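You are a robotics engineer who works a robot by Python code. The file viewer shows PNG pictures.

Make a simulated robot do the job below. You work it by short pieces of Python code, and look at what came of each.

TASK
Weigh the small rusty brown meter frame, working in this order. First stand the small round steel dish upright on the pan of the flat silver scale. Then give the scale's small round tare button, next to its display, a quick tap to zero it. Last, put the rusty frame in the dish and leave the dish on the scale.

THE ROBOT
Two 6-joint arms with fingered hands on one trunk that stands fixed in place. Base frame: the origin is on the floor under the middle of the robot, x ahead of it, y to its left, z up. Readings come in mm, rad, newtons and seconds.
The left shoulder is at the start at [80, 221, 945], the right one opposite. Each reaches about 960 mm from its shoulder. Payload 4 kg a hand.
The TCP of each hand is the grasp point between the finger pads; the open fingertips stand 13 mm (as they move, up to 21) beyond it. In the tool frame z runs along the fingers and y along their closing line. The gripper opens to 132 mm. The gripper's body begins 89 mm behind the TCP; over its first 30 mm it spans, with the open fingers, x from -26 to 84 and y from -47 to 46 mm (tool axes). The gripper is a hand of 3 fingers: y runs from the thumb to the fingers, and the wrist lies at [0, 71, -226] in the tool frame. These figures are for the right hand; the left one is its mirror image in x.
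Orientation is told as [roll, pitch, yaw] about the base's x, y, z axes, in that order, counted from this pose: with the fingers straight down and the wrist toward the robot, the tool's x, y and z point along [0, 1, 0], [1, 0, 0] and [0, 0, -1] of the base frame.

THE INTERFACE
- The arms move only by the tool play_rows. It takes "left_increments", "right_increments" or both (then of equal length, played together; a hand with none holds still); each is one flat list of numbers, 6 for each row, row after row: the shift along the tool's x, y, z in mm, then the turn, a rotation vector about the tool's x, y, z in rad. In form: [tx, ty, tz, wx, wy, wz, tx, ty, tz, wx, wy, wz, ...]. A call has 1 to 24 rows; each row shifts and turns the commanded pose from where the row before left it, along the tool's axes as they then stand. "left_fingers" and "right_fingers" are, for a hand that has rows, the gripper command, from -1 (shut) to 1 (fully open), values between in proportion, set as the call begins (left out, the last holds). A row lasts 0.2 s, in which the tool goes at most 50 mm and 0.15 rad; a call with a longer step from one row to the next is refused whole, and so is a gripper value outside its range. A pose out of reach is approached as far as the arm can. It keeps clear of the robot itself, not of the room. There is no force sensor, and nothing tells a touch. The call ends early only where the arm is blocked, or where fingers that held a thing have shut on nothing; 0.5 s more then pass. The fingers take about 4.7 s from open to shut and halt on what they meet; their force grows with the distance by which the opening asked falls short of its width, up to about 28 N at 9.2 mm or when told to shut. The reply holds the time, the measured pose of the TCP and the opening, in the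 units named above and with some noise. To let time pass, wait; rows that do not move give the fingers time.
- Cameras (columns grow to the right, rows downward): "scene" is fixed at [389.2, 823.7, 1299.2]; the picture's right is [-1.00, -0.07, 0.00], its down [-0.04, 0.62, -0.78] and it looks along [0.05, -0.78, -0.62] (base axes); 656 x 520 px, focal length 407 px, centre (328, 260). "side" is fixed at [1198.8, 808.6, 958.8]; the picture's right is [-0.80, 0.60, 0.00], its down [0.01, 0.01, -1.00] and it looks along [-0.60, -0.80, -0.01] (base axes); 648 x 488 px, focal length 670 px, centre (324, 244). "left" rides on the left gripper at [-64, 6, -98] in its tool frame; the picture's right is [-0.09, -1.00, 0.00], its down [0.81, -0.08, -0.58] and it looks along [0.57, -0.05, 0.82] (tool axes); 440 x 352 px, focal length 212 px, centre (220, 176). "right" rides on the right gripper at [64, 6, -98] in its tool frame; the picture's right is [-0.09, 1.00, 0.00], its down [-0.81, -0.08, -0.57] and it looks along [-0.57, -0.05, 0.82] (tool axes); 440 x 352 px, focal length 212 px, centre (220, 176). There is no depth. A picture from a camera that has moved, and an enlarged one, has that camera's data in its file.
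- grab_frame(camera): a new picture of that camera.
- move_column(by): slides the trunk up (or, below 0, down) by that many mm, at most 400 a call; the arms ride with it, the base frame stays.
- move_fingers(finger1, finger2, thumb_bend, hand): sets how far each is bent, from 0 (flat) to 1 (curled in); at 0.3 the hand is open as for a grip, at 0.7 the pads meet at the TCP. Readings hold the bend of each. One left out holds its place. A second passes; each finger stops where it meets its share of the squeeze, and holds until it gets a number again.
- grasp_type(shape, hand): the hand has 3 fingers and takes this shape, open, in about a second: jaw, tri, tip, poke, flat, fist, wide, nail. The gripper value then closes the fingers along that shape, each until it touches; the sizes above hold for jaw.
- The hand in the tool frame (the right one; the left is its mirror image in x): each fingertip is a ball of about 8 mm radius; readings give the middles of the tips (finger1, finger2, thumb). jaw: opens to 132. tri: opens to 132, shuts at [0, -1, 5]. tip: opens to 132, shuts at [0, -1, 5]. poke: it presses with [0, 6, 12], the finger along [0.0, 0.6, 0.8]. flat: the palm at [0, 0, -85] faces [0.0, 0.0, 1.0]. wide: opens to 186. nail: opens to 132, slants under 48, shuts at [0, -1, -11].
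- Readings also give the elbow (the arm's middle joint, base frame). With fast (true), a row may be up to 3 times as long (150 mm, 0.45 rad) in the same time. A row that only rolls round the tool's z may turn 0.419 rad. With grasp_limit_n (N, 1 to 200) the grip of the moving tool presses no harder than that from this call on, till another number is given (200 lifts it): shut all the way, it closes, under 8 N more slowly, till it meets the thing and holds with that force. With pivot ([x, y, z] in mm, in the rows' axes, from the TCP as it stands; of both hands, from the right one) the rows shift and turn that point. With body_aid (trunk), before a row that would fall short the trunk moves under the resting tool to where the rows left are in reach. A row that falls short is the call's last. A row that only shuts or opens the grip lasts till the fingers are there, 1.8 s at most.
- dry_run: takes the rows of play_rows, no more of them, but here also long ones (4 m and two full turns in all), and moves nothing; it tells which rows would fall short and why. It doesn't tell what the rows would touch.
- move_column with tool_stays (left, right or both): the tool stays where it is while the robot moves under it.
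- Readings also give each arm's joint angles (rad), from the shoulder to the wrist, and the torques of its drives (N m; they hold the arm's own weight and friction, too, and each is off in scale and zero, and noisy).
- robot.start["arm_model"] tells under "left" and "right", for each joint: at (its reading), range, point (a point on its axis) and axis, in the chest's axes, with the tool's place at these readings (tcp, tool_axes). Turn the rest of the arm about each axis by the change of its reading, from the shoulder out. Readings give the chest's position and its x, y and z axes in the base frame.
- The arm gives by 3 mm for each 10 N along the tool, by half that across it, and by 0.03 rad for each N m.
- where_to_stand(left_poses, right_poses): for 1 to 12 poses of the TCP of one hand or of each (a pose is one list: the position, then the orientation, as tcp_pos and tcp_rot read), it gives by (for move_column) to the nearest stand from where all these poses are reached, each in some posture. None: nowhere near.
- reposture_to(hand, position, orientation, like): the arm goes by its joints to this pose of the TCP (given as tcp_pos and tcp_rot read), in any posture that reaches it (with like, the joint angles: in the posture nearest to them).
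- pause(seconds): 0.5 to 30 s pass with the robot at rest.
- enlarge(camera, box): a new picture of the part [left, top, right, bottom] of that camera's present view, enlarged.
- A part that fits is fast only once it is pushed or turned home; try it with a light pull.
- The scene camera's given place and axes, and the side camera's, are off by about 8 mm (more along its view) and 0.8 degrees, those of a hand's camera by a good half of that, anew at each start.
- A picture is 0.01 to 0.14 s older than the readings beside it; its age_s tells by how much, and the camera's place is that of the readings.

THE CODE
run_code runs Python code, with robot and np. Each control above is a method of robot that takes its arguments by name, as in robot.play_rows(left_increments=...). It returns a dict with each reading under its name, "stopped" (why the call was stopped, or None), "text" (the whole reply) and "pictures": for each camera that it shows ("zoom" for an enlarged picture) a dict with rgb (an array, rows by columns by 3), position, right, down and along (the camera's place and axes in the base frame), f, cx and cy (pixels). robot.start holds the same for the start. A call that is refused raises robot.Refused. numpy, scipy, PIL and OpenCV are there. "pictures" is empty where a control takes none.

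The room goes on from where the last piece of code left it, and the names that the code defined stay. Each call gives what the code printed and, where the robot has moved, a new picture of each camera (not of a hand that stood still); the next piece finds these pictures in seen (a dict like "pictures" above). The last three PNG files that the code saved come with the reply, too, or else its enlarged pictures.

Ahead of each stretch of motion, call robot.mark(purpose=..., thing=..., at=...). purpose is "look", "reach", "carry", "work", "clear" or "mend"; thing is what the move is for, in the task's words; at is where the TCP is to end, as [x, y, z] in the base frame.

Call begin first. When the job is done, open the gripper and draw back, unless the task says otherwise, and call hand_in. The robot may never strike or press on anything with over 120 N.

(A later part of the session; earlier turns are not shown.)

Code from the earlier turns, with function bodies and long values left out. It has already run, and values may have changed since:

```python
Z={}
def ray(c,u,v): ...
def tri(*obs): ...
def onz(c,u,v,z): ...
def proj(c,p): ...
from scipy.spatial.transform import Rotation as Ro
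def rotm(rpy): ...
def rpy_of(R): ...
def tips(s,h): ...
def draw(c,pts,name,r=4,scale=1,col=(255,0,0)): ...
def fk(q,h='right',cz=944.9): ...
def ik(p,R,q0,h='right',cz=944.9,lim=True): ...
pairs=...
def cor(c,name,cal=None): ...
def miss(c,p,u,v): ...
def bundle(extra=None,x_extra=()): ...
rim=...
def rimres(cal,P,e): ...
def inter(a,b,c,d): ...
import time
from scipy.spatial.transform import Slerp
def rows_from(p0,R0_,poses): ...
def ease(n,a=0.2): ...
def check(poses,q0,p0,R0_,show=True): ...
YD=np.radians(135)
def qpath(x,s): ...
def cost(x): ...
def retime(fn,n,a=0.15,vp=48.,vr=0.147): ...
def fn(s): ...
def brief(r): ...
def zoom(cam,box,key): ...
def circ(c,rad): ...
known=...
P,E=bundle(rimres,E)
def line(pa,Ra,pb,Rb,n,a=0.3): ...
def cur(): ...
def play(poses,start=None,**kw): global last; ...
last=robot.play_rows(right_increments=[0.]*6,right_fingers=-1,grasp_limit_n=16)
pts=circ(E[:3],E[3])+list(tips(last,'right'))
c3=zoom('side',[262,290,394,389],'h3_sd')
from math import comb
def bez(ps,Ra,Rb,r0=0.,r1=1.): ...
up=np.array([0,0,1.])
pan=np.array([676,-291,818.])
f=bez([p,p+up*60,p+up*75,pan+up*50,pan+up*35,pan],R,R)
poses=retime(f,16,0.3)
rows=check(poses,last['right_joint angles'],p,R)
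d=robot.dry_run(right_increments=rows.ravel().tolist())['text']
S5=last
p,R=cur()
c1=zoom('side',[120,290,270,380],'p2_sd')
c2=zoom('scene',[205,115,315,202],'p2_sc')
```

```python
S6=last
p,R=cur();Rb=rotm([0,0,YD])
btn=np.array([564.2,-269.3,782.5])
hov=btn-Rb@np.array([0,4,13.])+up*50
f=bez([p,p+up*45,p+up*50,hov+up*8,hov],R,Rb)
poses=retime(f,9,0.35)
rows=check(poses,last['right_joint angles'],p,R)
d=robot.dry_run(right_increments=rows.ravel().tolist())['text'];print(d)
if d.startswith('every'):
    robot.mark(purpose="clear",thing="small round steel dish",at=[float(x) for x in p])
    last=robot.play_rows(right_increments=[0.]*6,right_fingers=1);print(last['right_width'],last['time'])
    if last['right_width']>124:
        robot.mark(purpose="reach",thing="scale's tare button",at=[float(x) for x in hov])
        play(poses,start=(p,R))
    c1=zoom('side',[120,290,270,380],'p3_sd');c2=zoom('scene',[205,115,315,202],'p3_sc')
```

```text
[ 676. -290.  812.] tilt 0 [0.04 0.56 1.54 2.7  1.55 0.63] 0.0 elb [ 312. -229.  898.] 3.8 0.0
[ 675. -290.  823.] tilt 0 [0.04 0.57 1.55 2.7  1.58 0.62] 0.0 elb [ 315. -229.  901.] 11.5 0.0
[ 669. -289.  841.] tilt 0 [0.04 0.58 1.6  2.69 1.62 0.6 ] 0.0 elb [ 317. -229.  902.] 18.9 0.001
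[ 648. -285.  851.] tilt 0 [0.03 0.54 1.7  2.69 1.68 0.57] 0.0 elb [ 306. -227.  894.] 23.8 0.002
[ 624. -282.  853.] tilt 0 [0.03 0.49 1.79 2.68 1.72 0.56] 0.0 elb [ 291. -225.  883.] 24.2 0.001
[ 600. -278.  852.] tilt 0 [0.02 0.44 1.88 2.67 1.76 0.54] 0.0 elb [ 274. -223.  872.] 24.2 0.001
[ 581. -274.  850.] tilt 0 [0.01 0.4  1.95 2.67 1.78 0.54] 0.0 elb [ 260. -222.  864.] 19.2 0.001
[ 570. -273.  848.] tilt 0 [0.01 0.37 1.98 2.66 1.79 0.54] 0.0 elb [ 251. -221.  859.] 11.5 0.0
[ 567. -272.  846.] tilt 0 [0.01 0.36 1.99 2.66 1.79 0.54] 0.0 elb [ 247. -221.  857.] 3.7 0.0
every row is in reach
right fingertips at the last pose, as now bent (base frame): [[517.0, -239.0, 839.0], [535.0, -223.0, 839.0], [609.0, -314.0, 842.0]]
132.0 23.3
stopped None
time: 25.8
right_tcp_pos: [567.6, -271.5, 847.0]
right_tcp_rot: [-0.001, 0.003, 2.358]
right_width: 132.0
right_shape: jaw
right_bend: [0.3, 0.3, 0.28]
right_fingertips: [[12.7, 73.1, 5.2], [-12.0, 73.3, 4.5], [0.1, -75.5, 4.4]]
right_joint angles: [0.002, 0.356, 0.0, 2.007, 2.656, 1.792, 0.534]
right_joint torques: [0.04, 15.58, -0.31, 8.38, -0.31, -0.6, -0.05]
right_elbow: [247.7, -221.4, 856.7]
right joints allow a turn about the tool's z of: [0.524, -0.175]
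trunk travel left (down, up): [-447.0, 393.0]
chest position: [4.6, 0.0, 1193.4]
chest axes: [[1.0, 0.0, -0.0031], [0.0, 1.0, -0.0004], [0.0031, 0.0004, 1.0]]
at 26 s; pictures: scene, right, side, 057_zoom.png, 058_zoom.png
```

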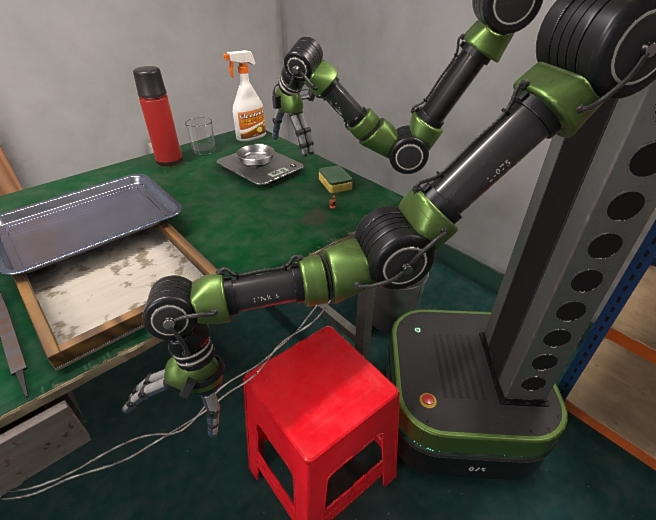

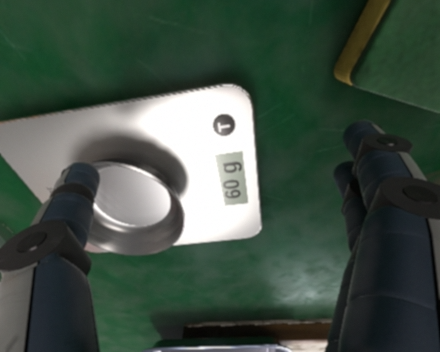

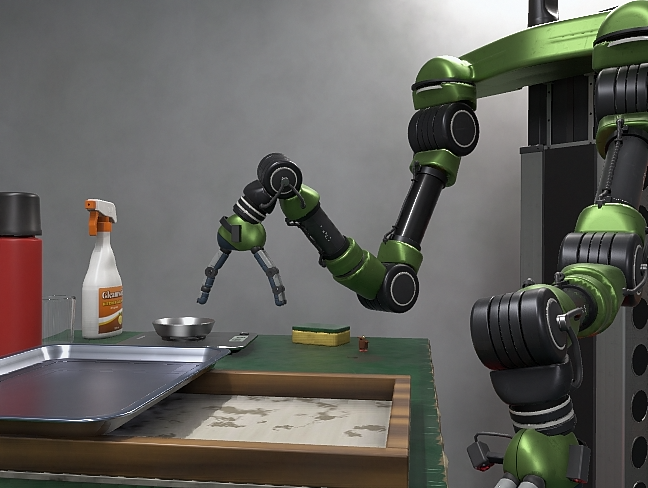

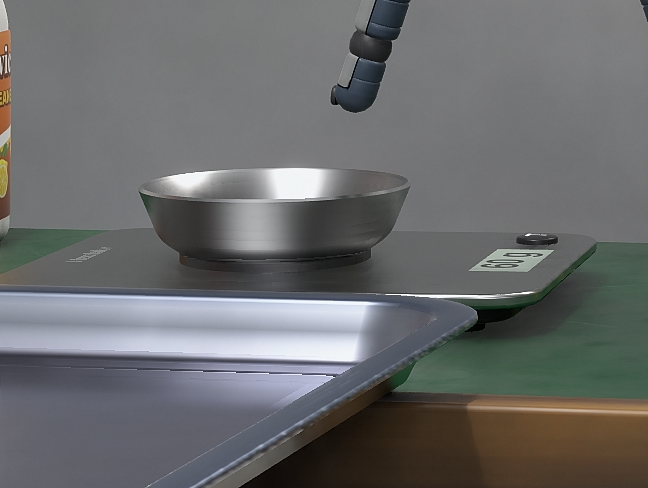

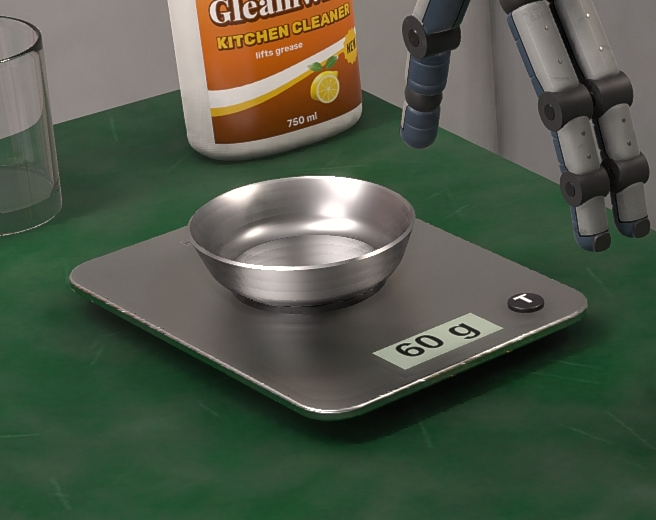

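```python
S7=last
c0=zoom('right',[160,100,300,212],'btn_r7');draw(c0,[P[k] for k in('button','d1','d2','d3','d4')],'a.png',r=2,scale=2)
last=robot.grasp_type(shape="poke",hand="right");brief(last);S8=last
pts=list(tips(last,'right'))+[P['button']]
c1=zoom('side',[180,255,310,353],'k_sd');draw(c1,pts,'b.png',r=2)
c2=zoom('scene',[235,95,345,182],'k_sc');draw(c2,pts,'c.png',r=2)
print(proj(c1,pts),proj(c2,pts))
```

```text
stopped None
time: 27.4
right_tcp_pos: [567.7, -271.5, 847.2]
right_tcp_rot: [0.001, 0.005, 2.358]
right_width: 0.0
right_shape: poke
right_bend: [0.75, 0.75, 0.79]
right_fingertips: [[12.4, 12.4, -22.1], [-11.3, 12.7, -20.7], [0.4, 23.4, -13.7]]
right_joint angles: [0.002, 0.356, 0.0, 2.007, 2.655, 1.792, 0.534]
right_joint torques: [0.38, 16.24, -0.39, 7.8, -0.35, -0.51, -0.01]
right_elbow: [247.7, -221.4, 856.7]
trunk travel left (down, up): [-447.0, 393.0]
chest position: [4.6, 0.1, 1193.4]
chest axes: [[1.0, 0.0, -0.0031], [0.0, 1.0, -0.0005], [0.0031, 0.0005, 1.0]]
[[350.424 152.761]
 [335.507 161.07 ]
 [371.381 178.12 ]
 [320.697 390.039]] [[367.163 242.139]
 [326.807 258.385]
 [362.167 273.437]
 [346.6   419.6  ]]
at 27 s; pictures: scene, right, side, a.png, b.png, c.png
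```

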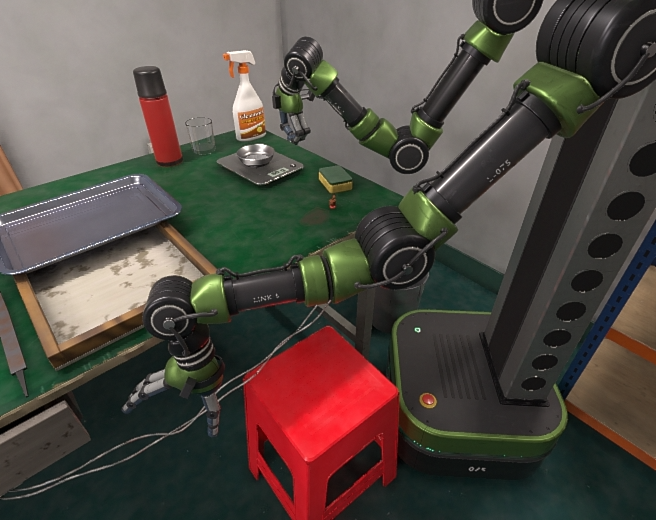

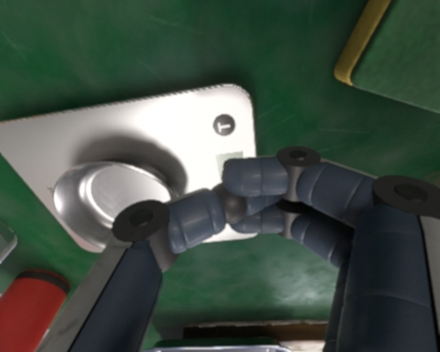

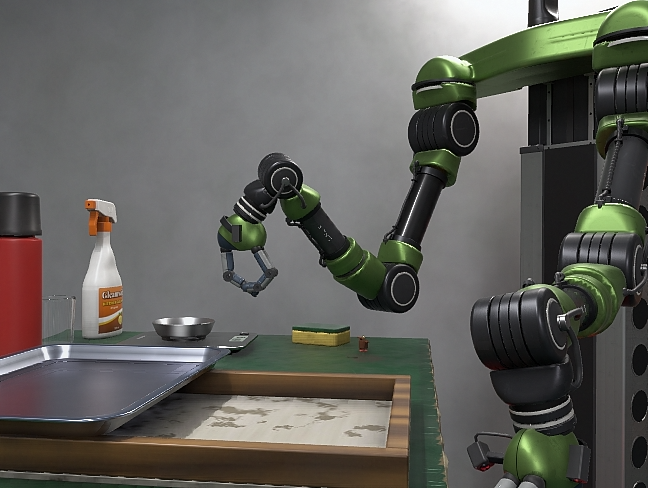

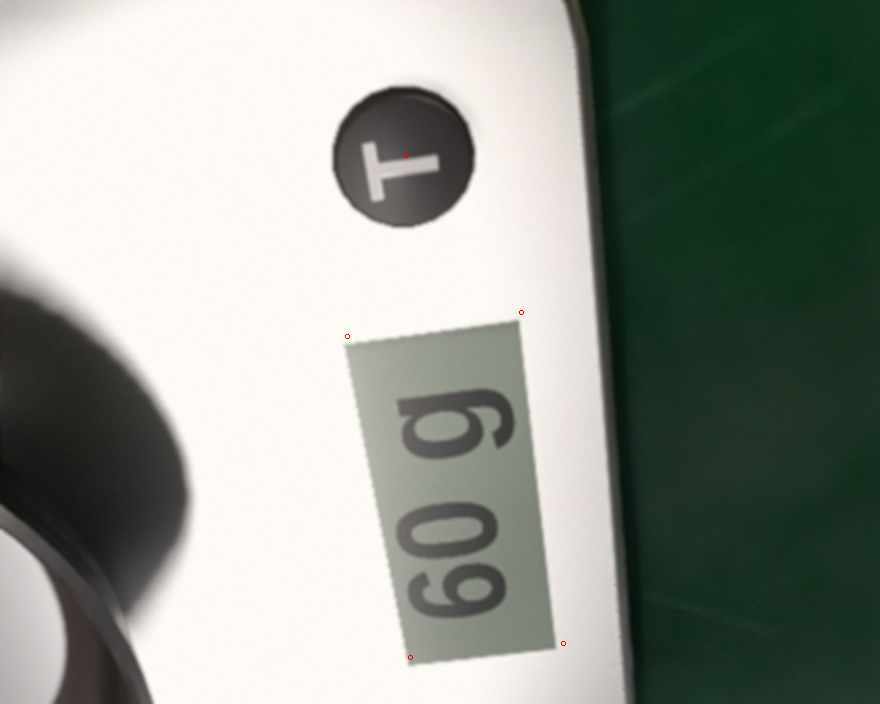

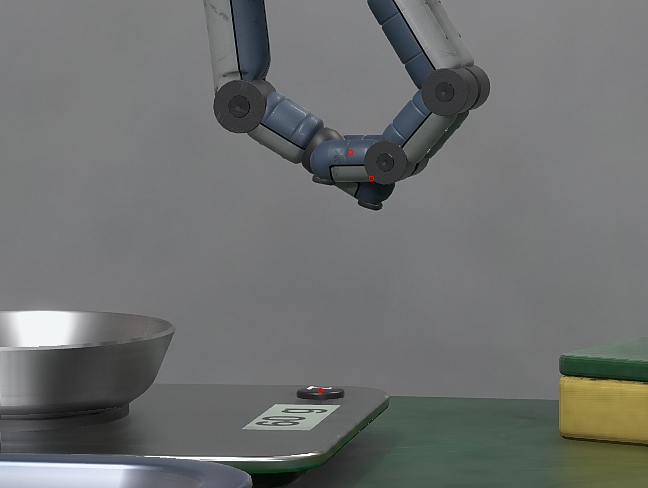

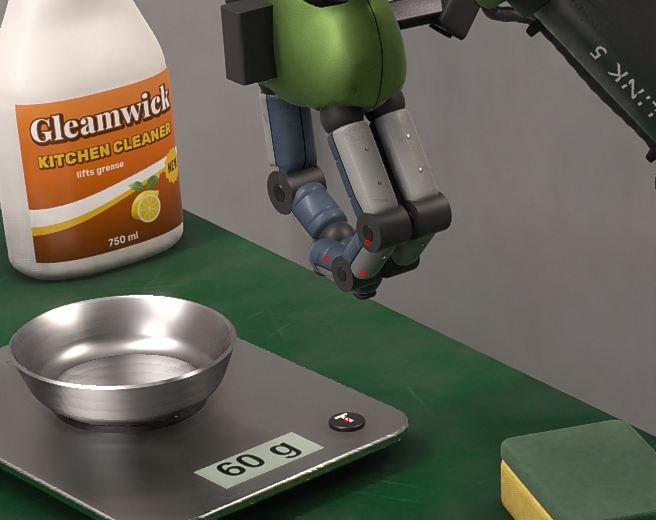

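```python
last=robot.pause(seconds=0.7);brief(last);S8=last
pts=list(tips(last,'right'))+[P['button']]
c1=zoom('side',[195,265,303,346],'k_sd');draw(c1,pts,'b.png',r=2)
c2=zoom('scene',[235,95,345,182],'k_sc');draw(c2,pts,'c.png',r=2)
c0=zoom('right',[130,90,350,266],'k_r');draw(c0,pts,'a.png',r=2,scale=2)
print(proj(c1,pts),proj(c2,pts))
```

```text
stopped None
time: 28.1
right_tcp_pos: [567.7, -271.5, 847.1]
right_tcp_rot: [0.001, 0.005, 2.358]
right_width: 0.0
right_shape: poke
right_bend: [0.75, 0.75, 0.82]
right_fingertips: [[11.4, 12.8, -22.6], [-11.7, 13.0, -23.1], [-0.2, 25.1, -14.8]]
right_joint angles: [0.002, 0.356, 0.0, 2.007, 2.655, 1.792, 0.534]
right_joint torques: [0.38, 16.31, -0.43, 7.9, -0.34, -0.5, -0.03]
right_elbow: [247.7, -221.4, 856.7]
trunk travel left (down, up): [-447.0, 393.0]
chest position: [4.6, 0.1, 1193.4]
chest axes: [[1.0, 0.0, -0.0031], [0.0, 1.0, -0.0005], [0.0031, 0.0005, 1.0]]
[[332.3   124.055]
 [314.52  127.685]
 [362.027 152.646]
 [296.    411.   ]] [[365.948 242.091]
 [326.22  253.919]
 [363.312 272.765]
 [346.6   419.6  ]]
at 28 s; pictures: scene, side, b.png, c.png, a.png
```

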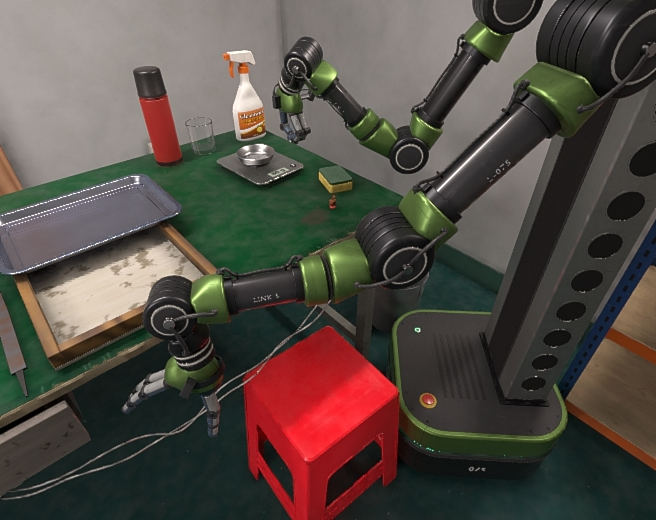

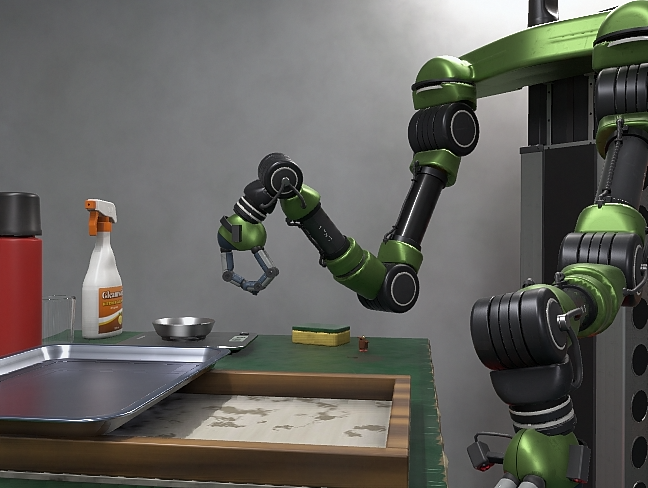

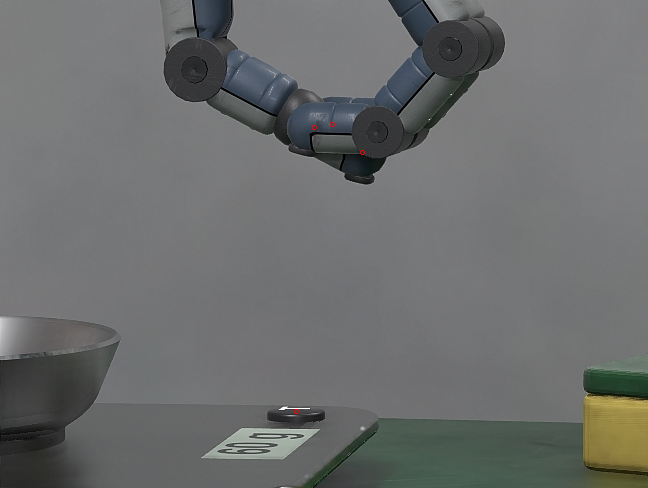

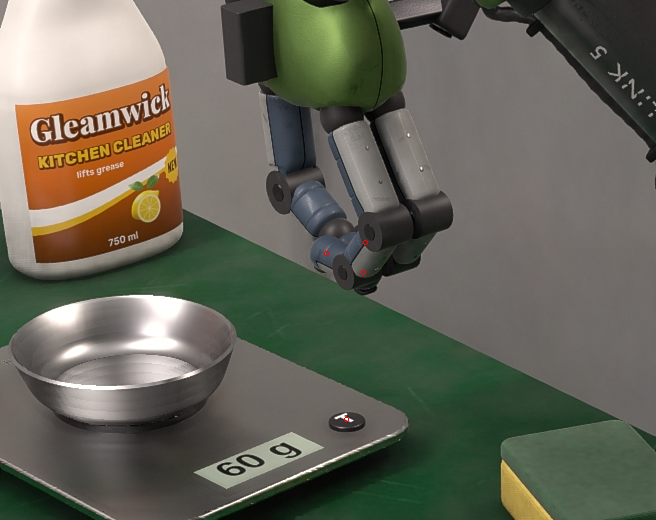

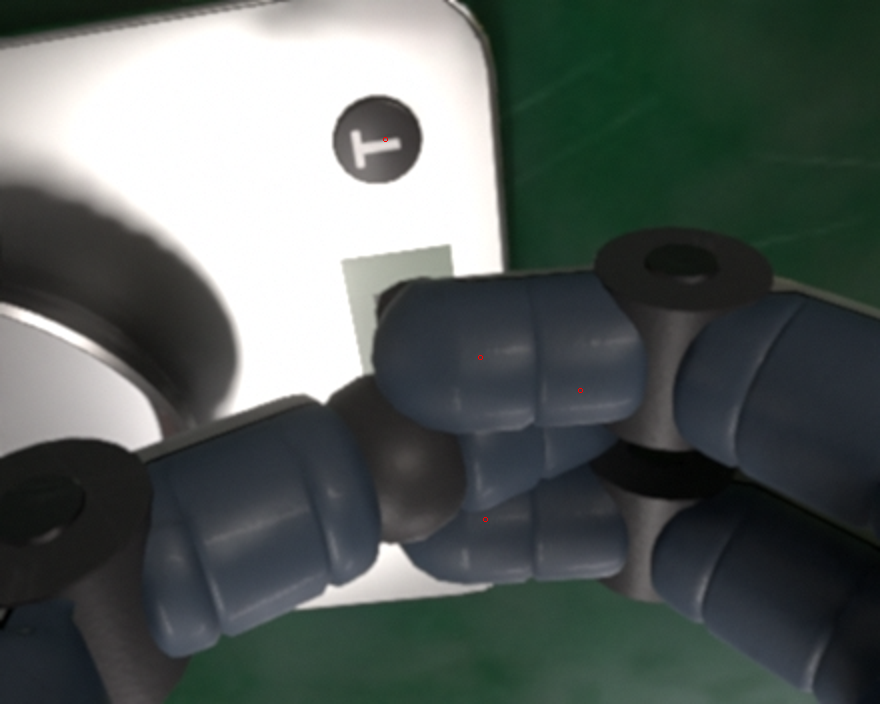

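```python
robot.mark(purpose="mend",thing="thumb out for the scale's tare button",at=[567.7,-271.5,847])
last=robot.move_fingers(thumb_bend=0.6,hand="right");brief(last)
time.sleep(0.5)
pts=list(tips(last,'right'))+[P['button']]
c1=zoom('side',[195,265,303,346],'k_sd');draw(c1,pts,'b.png',r=2)
c2=zoom('scene',[235,95,345,182],'k_sc');draw(c2,pts,'c.png',r=2)
print(proj(c1,pts),proj(c2,pts))
```

```text
stopped None
time: 29.5
right_tcp_pos: [567.7, -271.5, 847.2]
right_tcp_rot: [0.001, 0.005, 2.358]
right_width: 2.7
right_shape: fingers
right_bend: [0.76, 0.76, 0.88]
right_fingertips: [[12.0, 13.5, -24.3], [-11.9, 13.6, -24.1], [-0.5, 24.6, -18.1]]
right_joint angles: [0.002, 0.356, 0.0, 2.007, 2.655, 1.792, 0.534]
right_joint torques: [0.06, 16.0, -0.4, 7.59, -0.34, -0.49, 0.01]
right_elbow: [247.7, -221.4, 856.7]
trunk travel left (down, up): [-447.0, 393.0]
chest position: [4.6, 0.1, 1193.4]
chest axes: [[1.0, 0.0, -0.0031], [0.0, 1.0, -0.0005], [0.0031, 0.0005, 1.0]]
[[334.996 118.171]
 [316.293 124.158]
 [360.264 141.644]
 [296.    411.   ]] [[367.727 238.401]
 [326.53  252.073]
 [361.766 265.436]
 [346.6   419.6  ]]
at 30 s; pictures: scene, side, b.png, c.png
```

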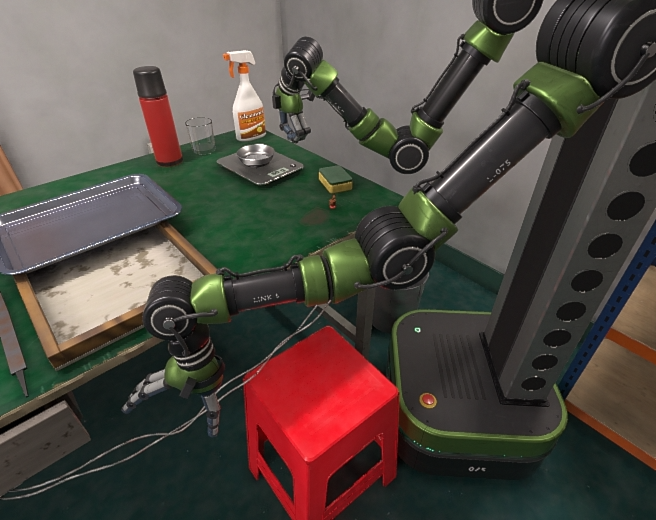

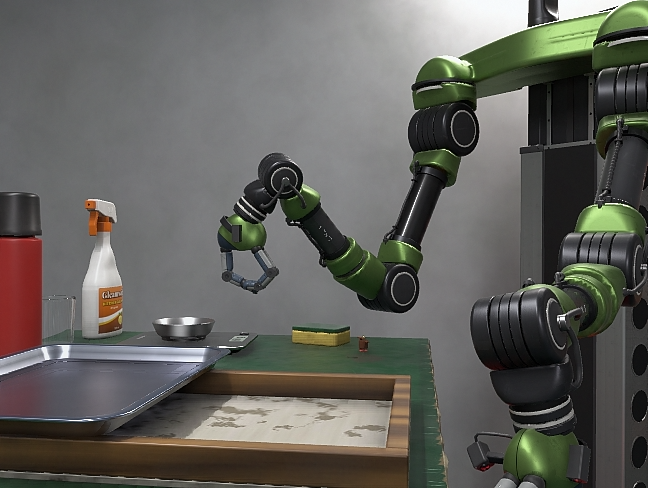

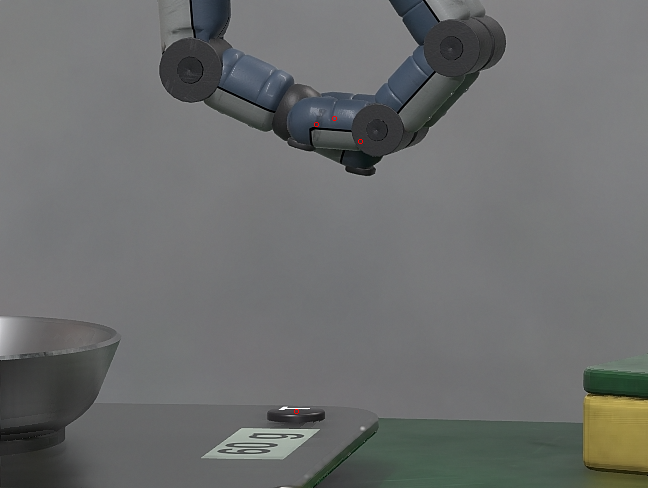

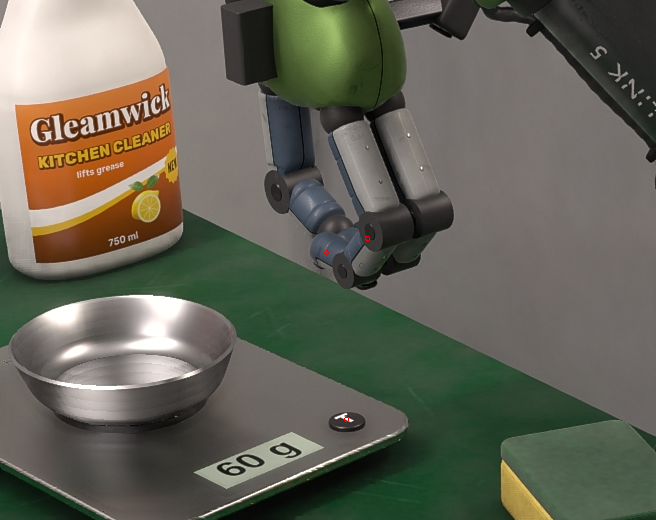

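```python
robot.mark(purpose="mend",thing="thumb out for the scale's tare button",at=[567.7,-271.5,847])
last=robot.grasp_type(shape="jaw",hand="right");brief(last)
c2=zoom('scene',[215,85,345,188],'k_sc')
```

```text
stopped None
time: 30.4
right_tcp_pos: [567.6, -271.5, 847.1]
right_tcp_rot: [0.001, 0.005, 2.358]
right_width: 131.0
right_shape: jaw
right_bend: [0.32, 0.32, 0.25]
right_fingertips: [[12.8, 71.3, 6.2], [-12.0, 71.3, 5.4], [-0.4, -70.9, 6.3]]
right_joint angles: [0.002, 0.356, 0.0, 2.007, 2.655, 1.792, 0.534]
right_joint torques: [0.27, 16.36, -0.4, 7.62, -0.39, -0.52, -0.03]
right_elbow: [247.7, -221.4, 856.7]
trunk travel left (down, up): [-447.0, 393.0]
chest position: [4.6, 0.1, 1193.4]
chest axes: [[1.0, 0.0, -0.0031], [0.0, 1.0, -0.0005], [0.0031, 0.0005, 1.0]]
at 30 s; pictures: scene, right, side, 075_zoom.png
```

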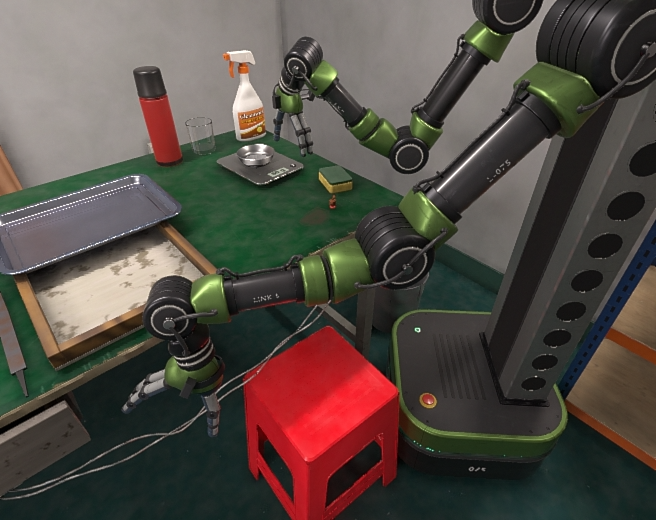

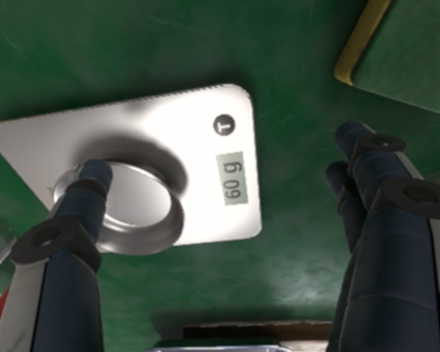

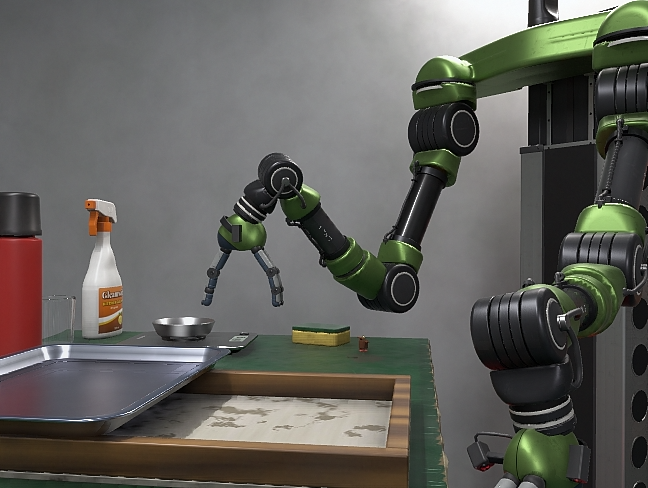

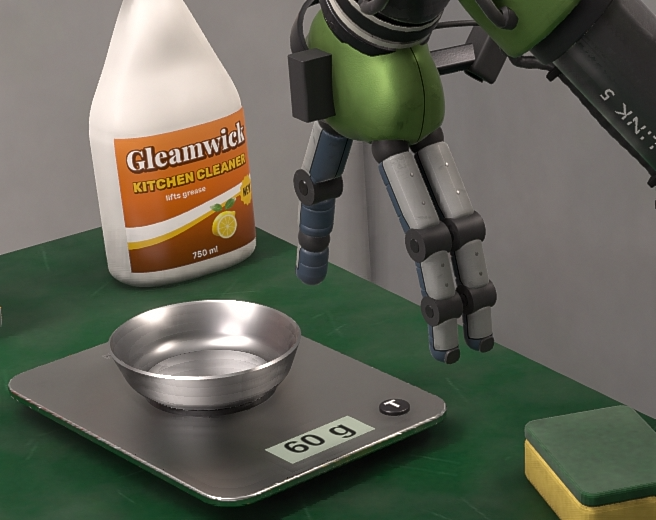

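```python
pairs['button']=[('scene',Z['scale_sc'],525.5,261.5),('side',Z['scale_sd'],446,203.5),('right',Z['btn_r7'],404/2,160/2),('right',Z['btn_r5'],283,30)]
pairs['d1'].append(('right',Z['btn_r7'],408/2,665/2));pairs['d2'].append(('right',Z['btn_r7'],557/2,649/2))
pairs['d3']+=[('right',Z['btn_r7'],520/2,320/2),('right',Z['btn_r5'],306,249.5)]
pairs['d4']+=[('right',Z['btn_r7'],344/2,345/2),('right',Z['btn_r5'],121.5,280.5)]
known+=[('side',Z['p3_sd'],tips(S7,'right')[2],(356,93)),('scene',Z['p3_sc'],tips(S7,'right')[2],(418,132))]
rim.append(('right',Z['dish_r3'],[(x/2,y/2) for x,y in [(73,360),(781,360),(428,47),(428,668)]]))
P,E=bundle(rimres,E)
btn=P['button'].copy();btn[2]=max(btn[2],P['d1'][2]+2.5)
p,R=cur()
pre=btn+up*(8+10)-Rb@np.array([0,-26.5,4.]);print(btn,pre)
assert np.linalg.norm(btn-[564,-269,782])<5
robot.mark(purpose="reach",thing="scale's tare button",at=[float(x) for x in pre])
play(line(p,R,pre,Rb,15),right_fingers=-0.455)
pts=list(tips(last,'right'))+[btn];print(np.array(pts))
c1=zoom('side',[195,285,303,366],'k_sd');draw(c1,pts,'b.png',r=2)
c2=zoom('scene',[245,115,355,202],'k_sc');draw(c2,pts,'c.png',r=2)
c0=zoom('right',[110,90,330,266],'k_r');draw(c0,pts,'a.png',r=2,scale=2)
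```

```text
cost 25.21816636208973 83
scene [-2.597 -1.092 12.072] [ 0.361 -0.007  0.153]
side [2.32  2.953 2.592] [0.119 0.289 0.004]
right [1.682 0.484 4.684] [ 0.153  0.003 -0.227]
button [ 564.264 -269.07   782.215] [0.563 1.036 0.68 ]
d1 [ 628.872 -212.719  780.278] [0.617 1.104 0.611]
d2 [ 610.909 -196.443  780.269] [0.609 1.098 0.608]
d3 [ 571.843 -241.932  780.286] [0.561 1.04  0.606]
d4 [ 589.885 -257.619  780.266] [0.559 1.04  0.609]
screw [439.707 -75.7   788.752] [0.696 1.289 0.734]
fbot [439.496 -76.609 762.814] [0.696 1.27  0.718]
tabn [441.959 -62.607 780.805] [0.694 1.281 0.748]
tabf [436.729 -91.366 785.148] [0.7   1.304 0.734]
spb [ 446.256 -144.523  762.903] [0.707 1.342 0.707]
extra [613.807  48.882 791.524  55.114] [0.494 0.919 0.669 0.243]
[ 564.264 -269.07   782.778] [ 545.526 -250.332  804.778]
stopped None
time: 35.1
right_tcp_pos: [545.2, -251.0, 803.7]
right_tcp_rot: [-0.001, -0.002, 2.357]
right_width: 34.3
right_shape: jaw
right_bend: [0.59, 0.59, 0.59]
right_fingertips: [[12.4, 27.2, 6.4], [-12.4, 25.8, 5.6], [-0.3, -26.9, 4.2]]
right_joint angles: [-0.045, 0.243, 0.0, 2.03, 2.642, 1.733, 0.611]
right_joint torques: [-0.22, 13.46, -0.43, 8.09, -0.32, -0.57, 0.03]
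right_elbow: [208.2, -212.0, 842.3]
right joints allow a turn about the tool's z of: [0.524, -0.349]
trunk travel left (down, up): [-447.0, 393.0]
chest position: [2.0, 0.5, 1194.2]
chest axes: [[1.0, 0.0, -0.003], [0.0, 1.0, -0.0005], [0.003, 0.0005, 1.0]]
[[ 517.186 -240.544  797.342]
 [ 535.699 -223.984  798.164]
 [ 564.445 -269.785  799.447]
 [ 564.264 -269.07   782.778]]
at 35 s; pictures: scene, right, side, b.png, c.png, a.png
```

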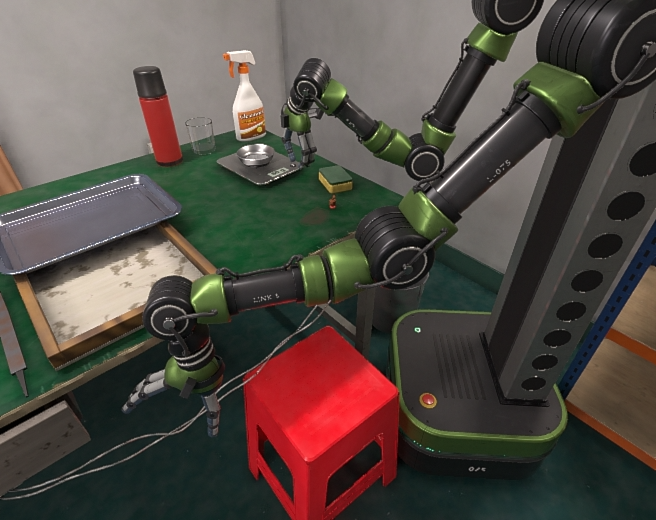

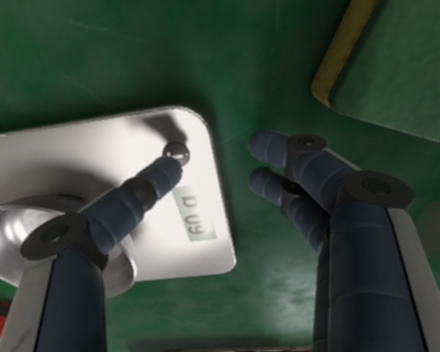

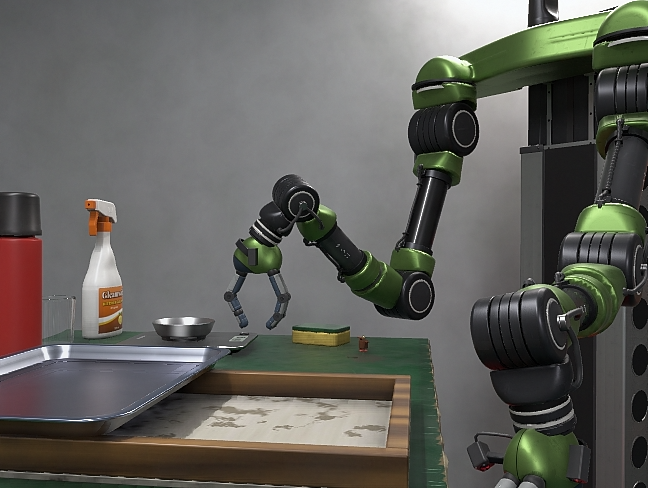

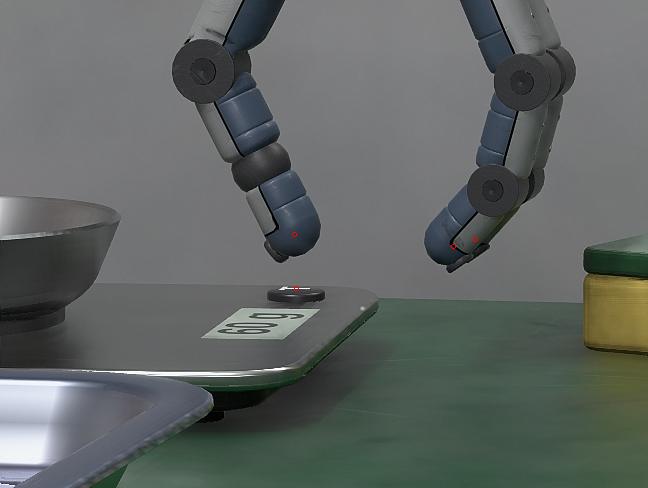

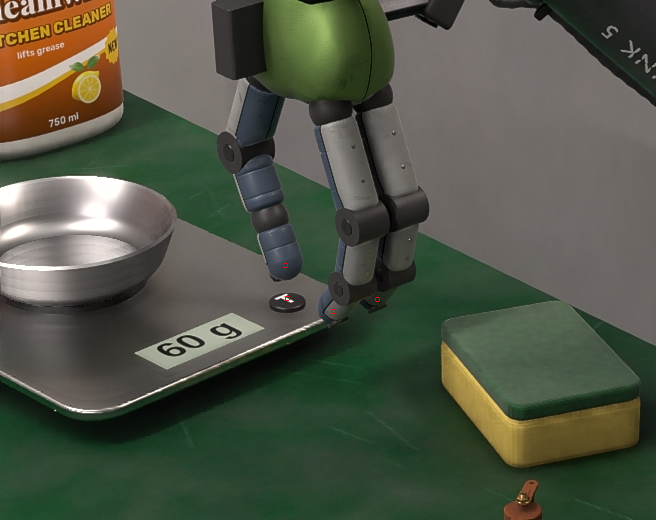

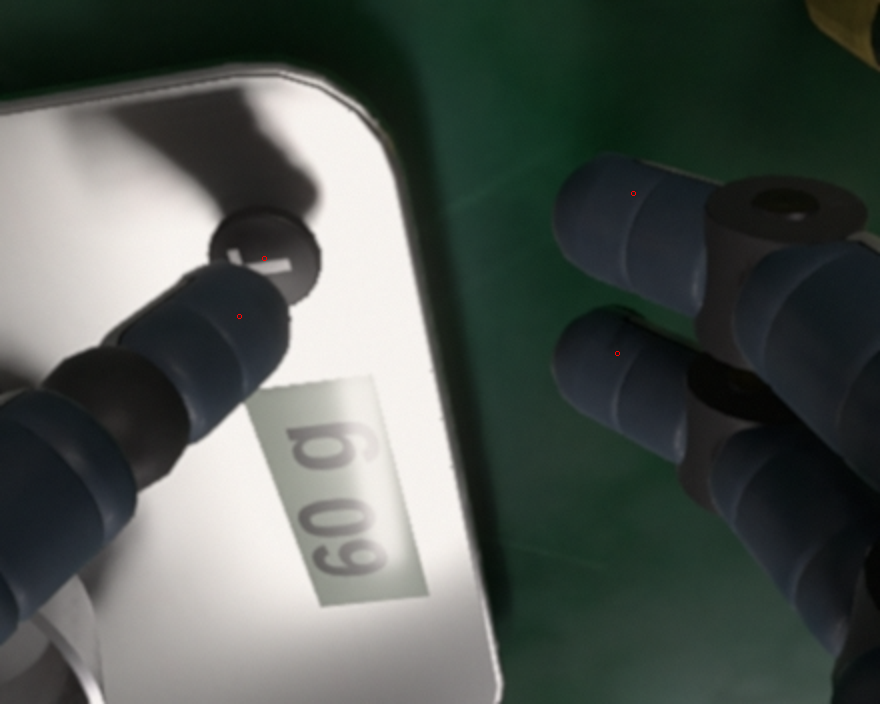

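```python
S9=last;p,R=cur();dy=R[:,1]*2.5
poses=[(p+dy*0.8-up*6,R),(p+dy-up*13.5,R),(p+dy-up*13.5,R),(p+dy-up*3,R),(p+dy+up*8,R),(p+dy+up*12,R)]
robot.mark(purpose="work",thing="scale's tare button",at=[float(x) for x in poses[1][0]])
play(poses)
c1=zoom('side',[120,290,290,380],'t_sd');c2=zoom('scene',[205,115,315,202],'t_sc')
```

```text
stopped None
time: 36.8
right_tcp_pos: [543.0, -249.6, 815.6]
right_tcp_rot: [-0.001, -0.003, 2.357]
right_width: 34.5
right_shape: jaw
right_bend: [0.59, 0.59, 0.59]
right_fingertips: [[12.4, 27.2, 6.4], [-12.4, 25.8, 5.6], [-0.3, -26.9, 4.2]]
right_joint angles: [-0.051, 0.257, 0.0, 2.051, 2.637, 1.768, 0.597]
right_joint torques: [0.08, 14.64, -0.24, 8.2, -0.4, -0.38, -0.05]
right_elbow: [213.6, -213.1, 842.0]
right joints allow a turn about the tool's z of: [0.524, -0.349]
trunk travel left (down, up): [-447.0, 393.0]
chest position: [2.1, 0.5, 1194.1]
chest axes: [[1.0, 0.0, -0.003], [0.0, 1.0, -0.0005], [0.003, 0.0005, 1.0]]
at 37 s; pictures: scene, right, side, 083_zoom.png, 084_zoom.png
```

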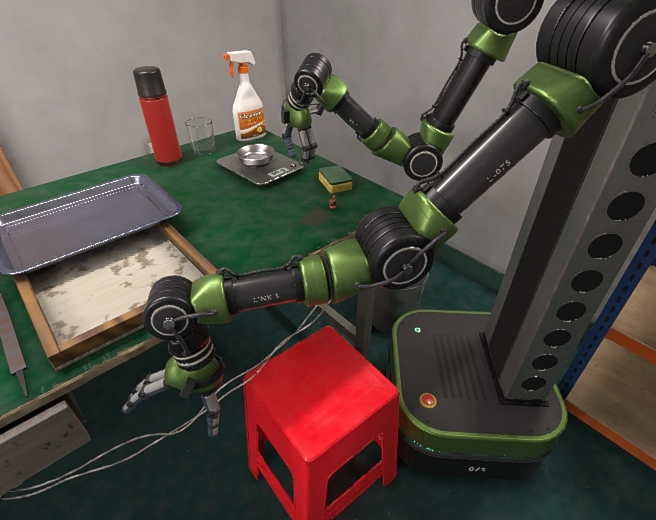

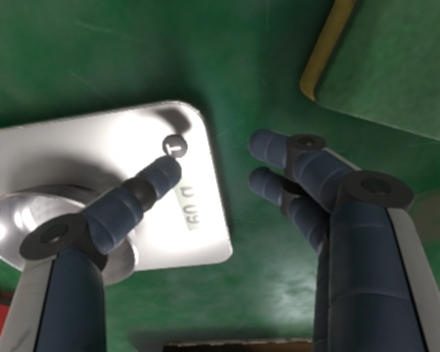

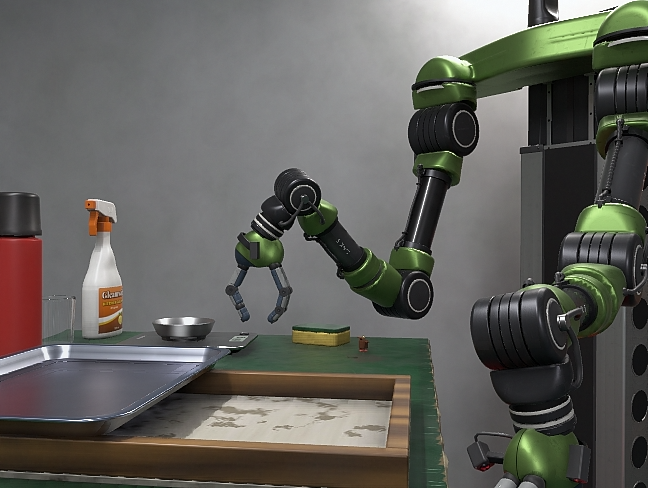

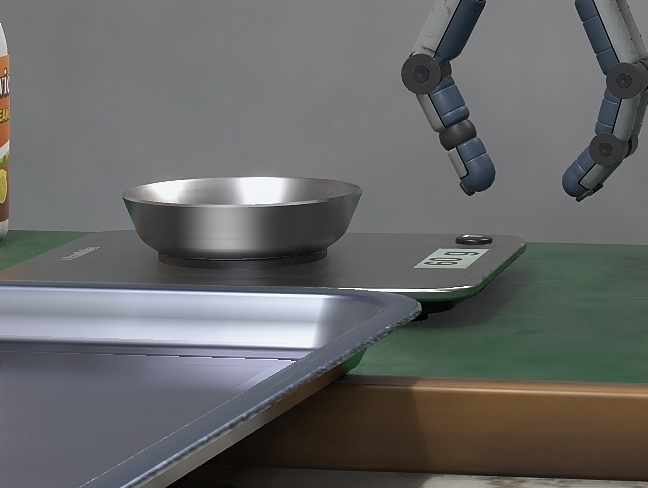

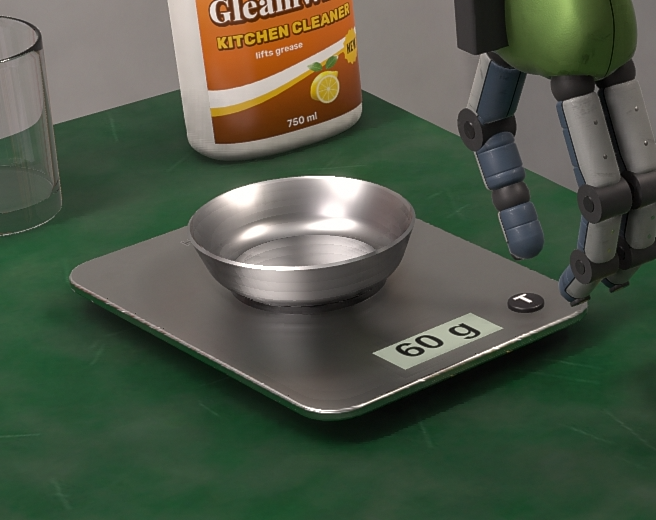

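```python
last=robot.pause(seconds=1.5);brief(last)
c2=zoom('scene',[205,115,315,202],'t_sc')
```

```text
stopped None
time: 38.3
right_tcp_pos: [543.2, -249.6, 815.7]
right_tcp_rot: [-0.001, -0.003, 2.357]
right_width: 34.5
right_shape: jaw
right_bend: [0.59, 0.59, 0.59]
right_fingertips: [[12.4, 27.2, 6.4], [-12.4, 25.8, 5.6], [-0.3, -26.9, 4.2]]
right_joint angles: [-0.051, 0.258, 0.0, 2.051, 2.637, 1.768, 0.597]
right_joint torques: [0.74, 14.38, -0.56, 7.99, -0.38, -0.46, 0.01]
right_elbow: [213.6, -213.1, 842.0]
trunk travel left (down, up): [-447.0, 393.0]
chest position: [2.1, 0.5, 1194.2]
chest axes: [[1.0, 0.0, -0.003], [0.0, 1.0, -0.0005], [0.003, 0.0005, 1.0]]
at 38 s; pictures: scene, side, 087_zoom.png
```

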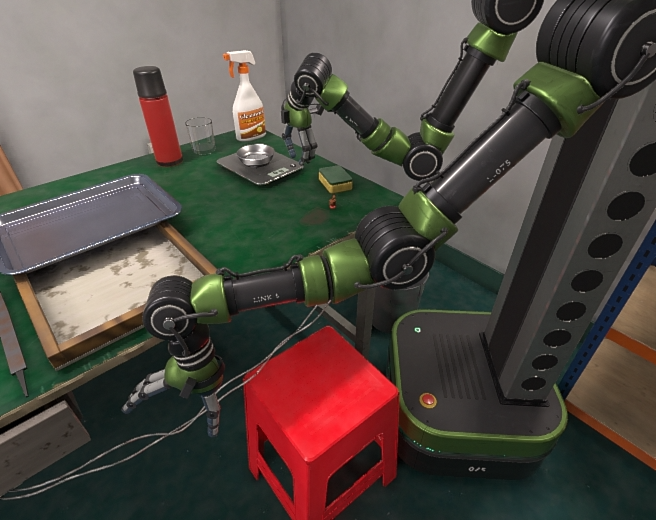

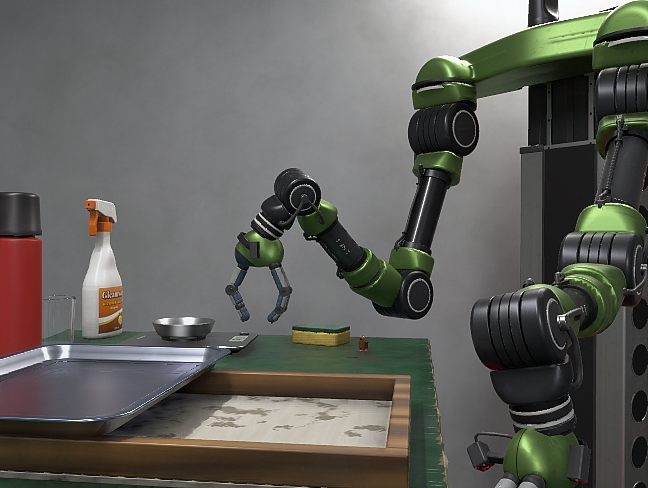

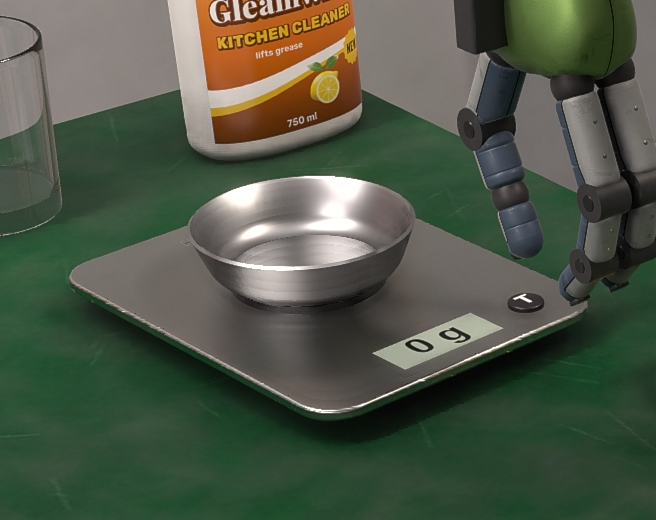

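```python
p,R=cur();t=P['tabn']-P['tabf'];YF=np.arctan2(t[1],t[0])+np.pi/2;print(np.degrees(YF))
Rf=rotm([0,0,YF]);hf=np.array([439.6,-76.3,815.])
f=bez([p,p+up*25+(hf-p)*0.1,hf+up*28-(hf-p)*0.1,hf],R,Rf)
poses=retime(f,11,0.3)
rows=check(poses,last['right_joint angles'],p,R)
d=robot.dry_run(right_increments=rows.ravel().tolist())['text'];print(d)
if d.startswith('every'):
    robot.mark(purpose="reach",thing="small rusty brown meter frame",at=[439.6,-76.3,780])
    play(poses)
    S10=last
    pts=list(tips(last,'right'))+[P[k] for k in('screw','fbot','tabn','tabf')]
    c1=zoom('side',[310,285,418,366],'f_sd');draw(c1,pts,'b.png',r=2)
    c2=zoom('scene',[280,145,390,232],'f_sc');draw(c2,pts,'c.png',r=2)
    c0=zoom('right',[165,100,275,188],'f_r');draw(c0,pts,'a.png',r=2,scale=2)
```

```text
169.6927240810786
[ 541. -247.  819.] tilt 0 [-0.05  0.26  2.05  2.64  1.77  0.6 ] 0.0 elb [ 214. -213.  843.] 4.8 0.004
[ 535. -236.  825.] tilt 0 [-0.08  0.26  2.08  2.64  1.79  0.58] 0.0 elb [ 211. -210.  842.] 13.7 0.029
[ 525. -218.  830.] tilt 0 [-0.12  0.24  2.12  2.65  1.81  0.55] 0.0 elb [ 205. -205.  840.] 21.0 0.06
[ 511. -196.  833.] tilt 0 [-0.17  0.21  2.17  2.66  1.82  0.52] 0.0 elb [ 195. -200.  837.] 26.4 0.083
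[ 498. -174.  835.] tilt 0 [-0.22  0.19  2.21  2.68  1.82  0.49] 0.0 elb [ 185. -196.  834.] 25.8 0.085
[ 485. -152.  835.] tilt 0 [-0.28  0.16  2.25  2.69  1.82  0.47] 0.0 elb [ 175. -193.  831.] 25.7 0.085
[ 471. -130.  834.] tilt 0 [-0.34  0.14  2.28  2.71  1.82  0.45] 0.0 elb [ 164. -190.  829.] 25.8 0.085
[ 458. -107.  830.] tilt 0 [-0.4   0.11  2.3   2.72  1.81  0.44] 0.0 elb [ 154. -189.  827.] 26.4 0.083
[448. -90. 825.] tilt 0 [-0.45  0.09  2.3   2.73  1.79  0.44] 0.0 elb [ 145. -188.  825.] 21.1 0.06
[441. -79. 818.] tilt 0 [-0.48  0.07  2.3   2.73  1.78  0.45] 0.0 elb [ 138. -189.  824.] 13.8 0.028
[440. -76. 815.] tilt 0 [-0.49  0.07  2.3   2.72  1.77  0.46] 0.0 elb [ 135. -190.  823.] 4.8 0.003
every row is in reach
right fingertips at the last pose, as now bent (base frame): [[413.0, -83.0, 809.0], [417.0, -59.0, 809.0], [467.0, -81.0, 811.0]]
stopped None
time: 41.2
right_tcp_pos: [441.2, -74.7, 814.1]
right_tcp_rot: [0.001, 0.001, 2.955]
right_width: 34.5
right_shape: jaw
right_bend: [0.59, 0.59, 0.59]
right_fingertips: [[12.4, 27.2, 6.4], [-12.4, 25.8, 5.6], [-0.3, -26.9, 4.2]]
right_joint angles: [-0.503, 0.068, 0.0, 2.304, 2.709, 1.772, 0.469]
right_joint torques: [1.05, 9.82, -0.19, 8.42, -0.22, -0.65, -0.01]
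right_elbow: [137.7, -188.7, 826.7]
right joints allow a turn about the tool's z of: [0.524, -0.175]
trunk travel left (down, up): [-447.0, 393.0]
chest position: [1.6, 0.9, 1194.1]
chest axes: [[1.0, 0.0, -0.0026], [0.0, 1.0, -0.0008], [0.0026, 0.0008, 1.0]]
at 41 s; pictures: scene, right, side, b.png, c.png, a.png
```

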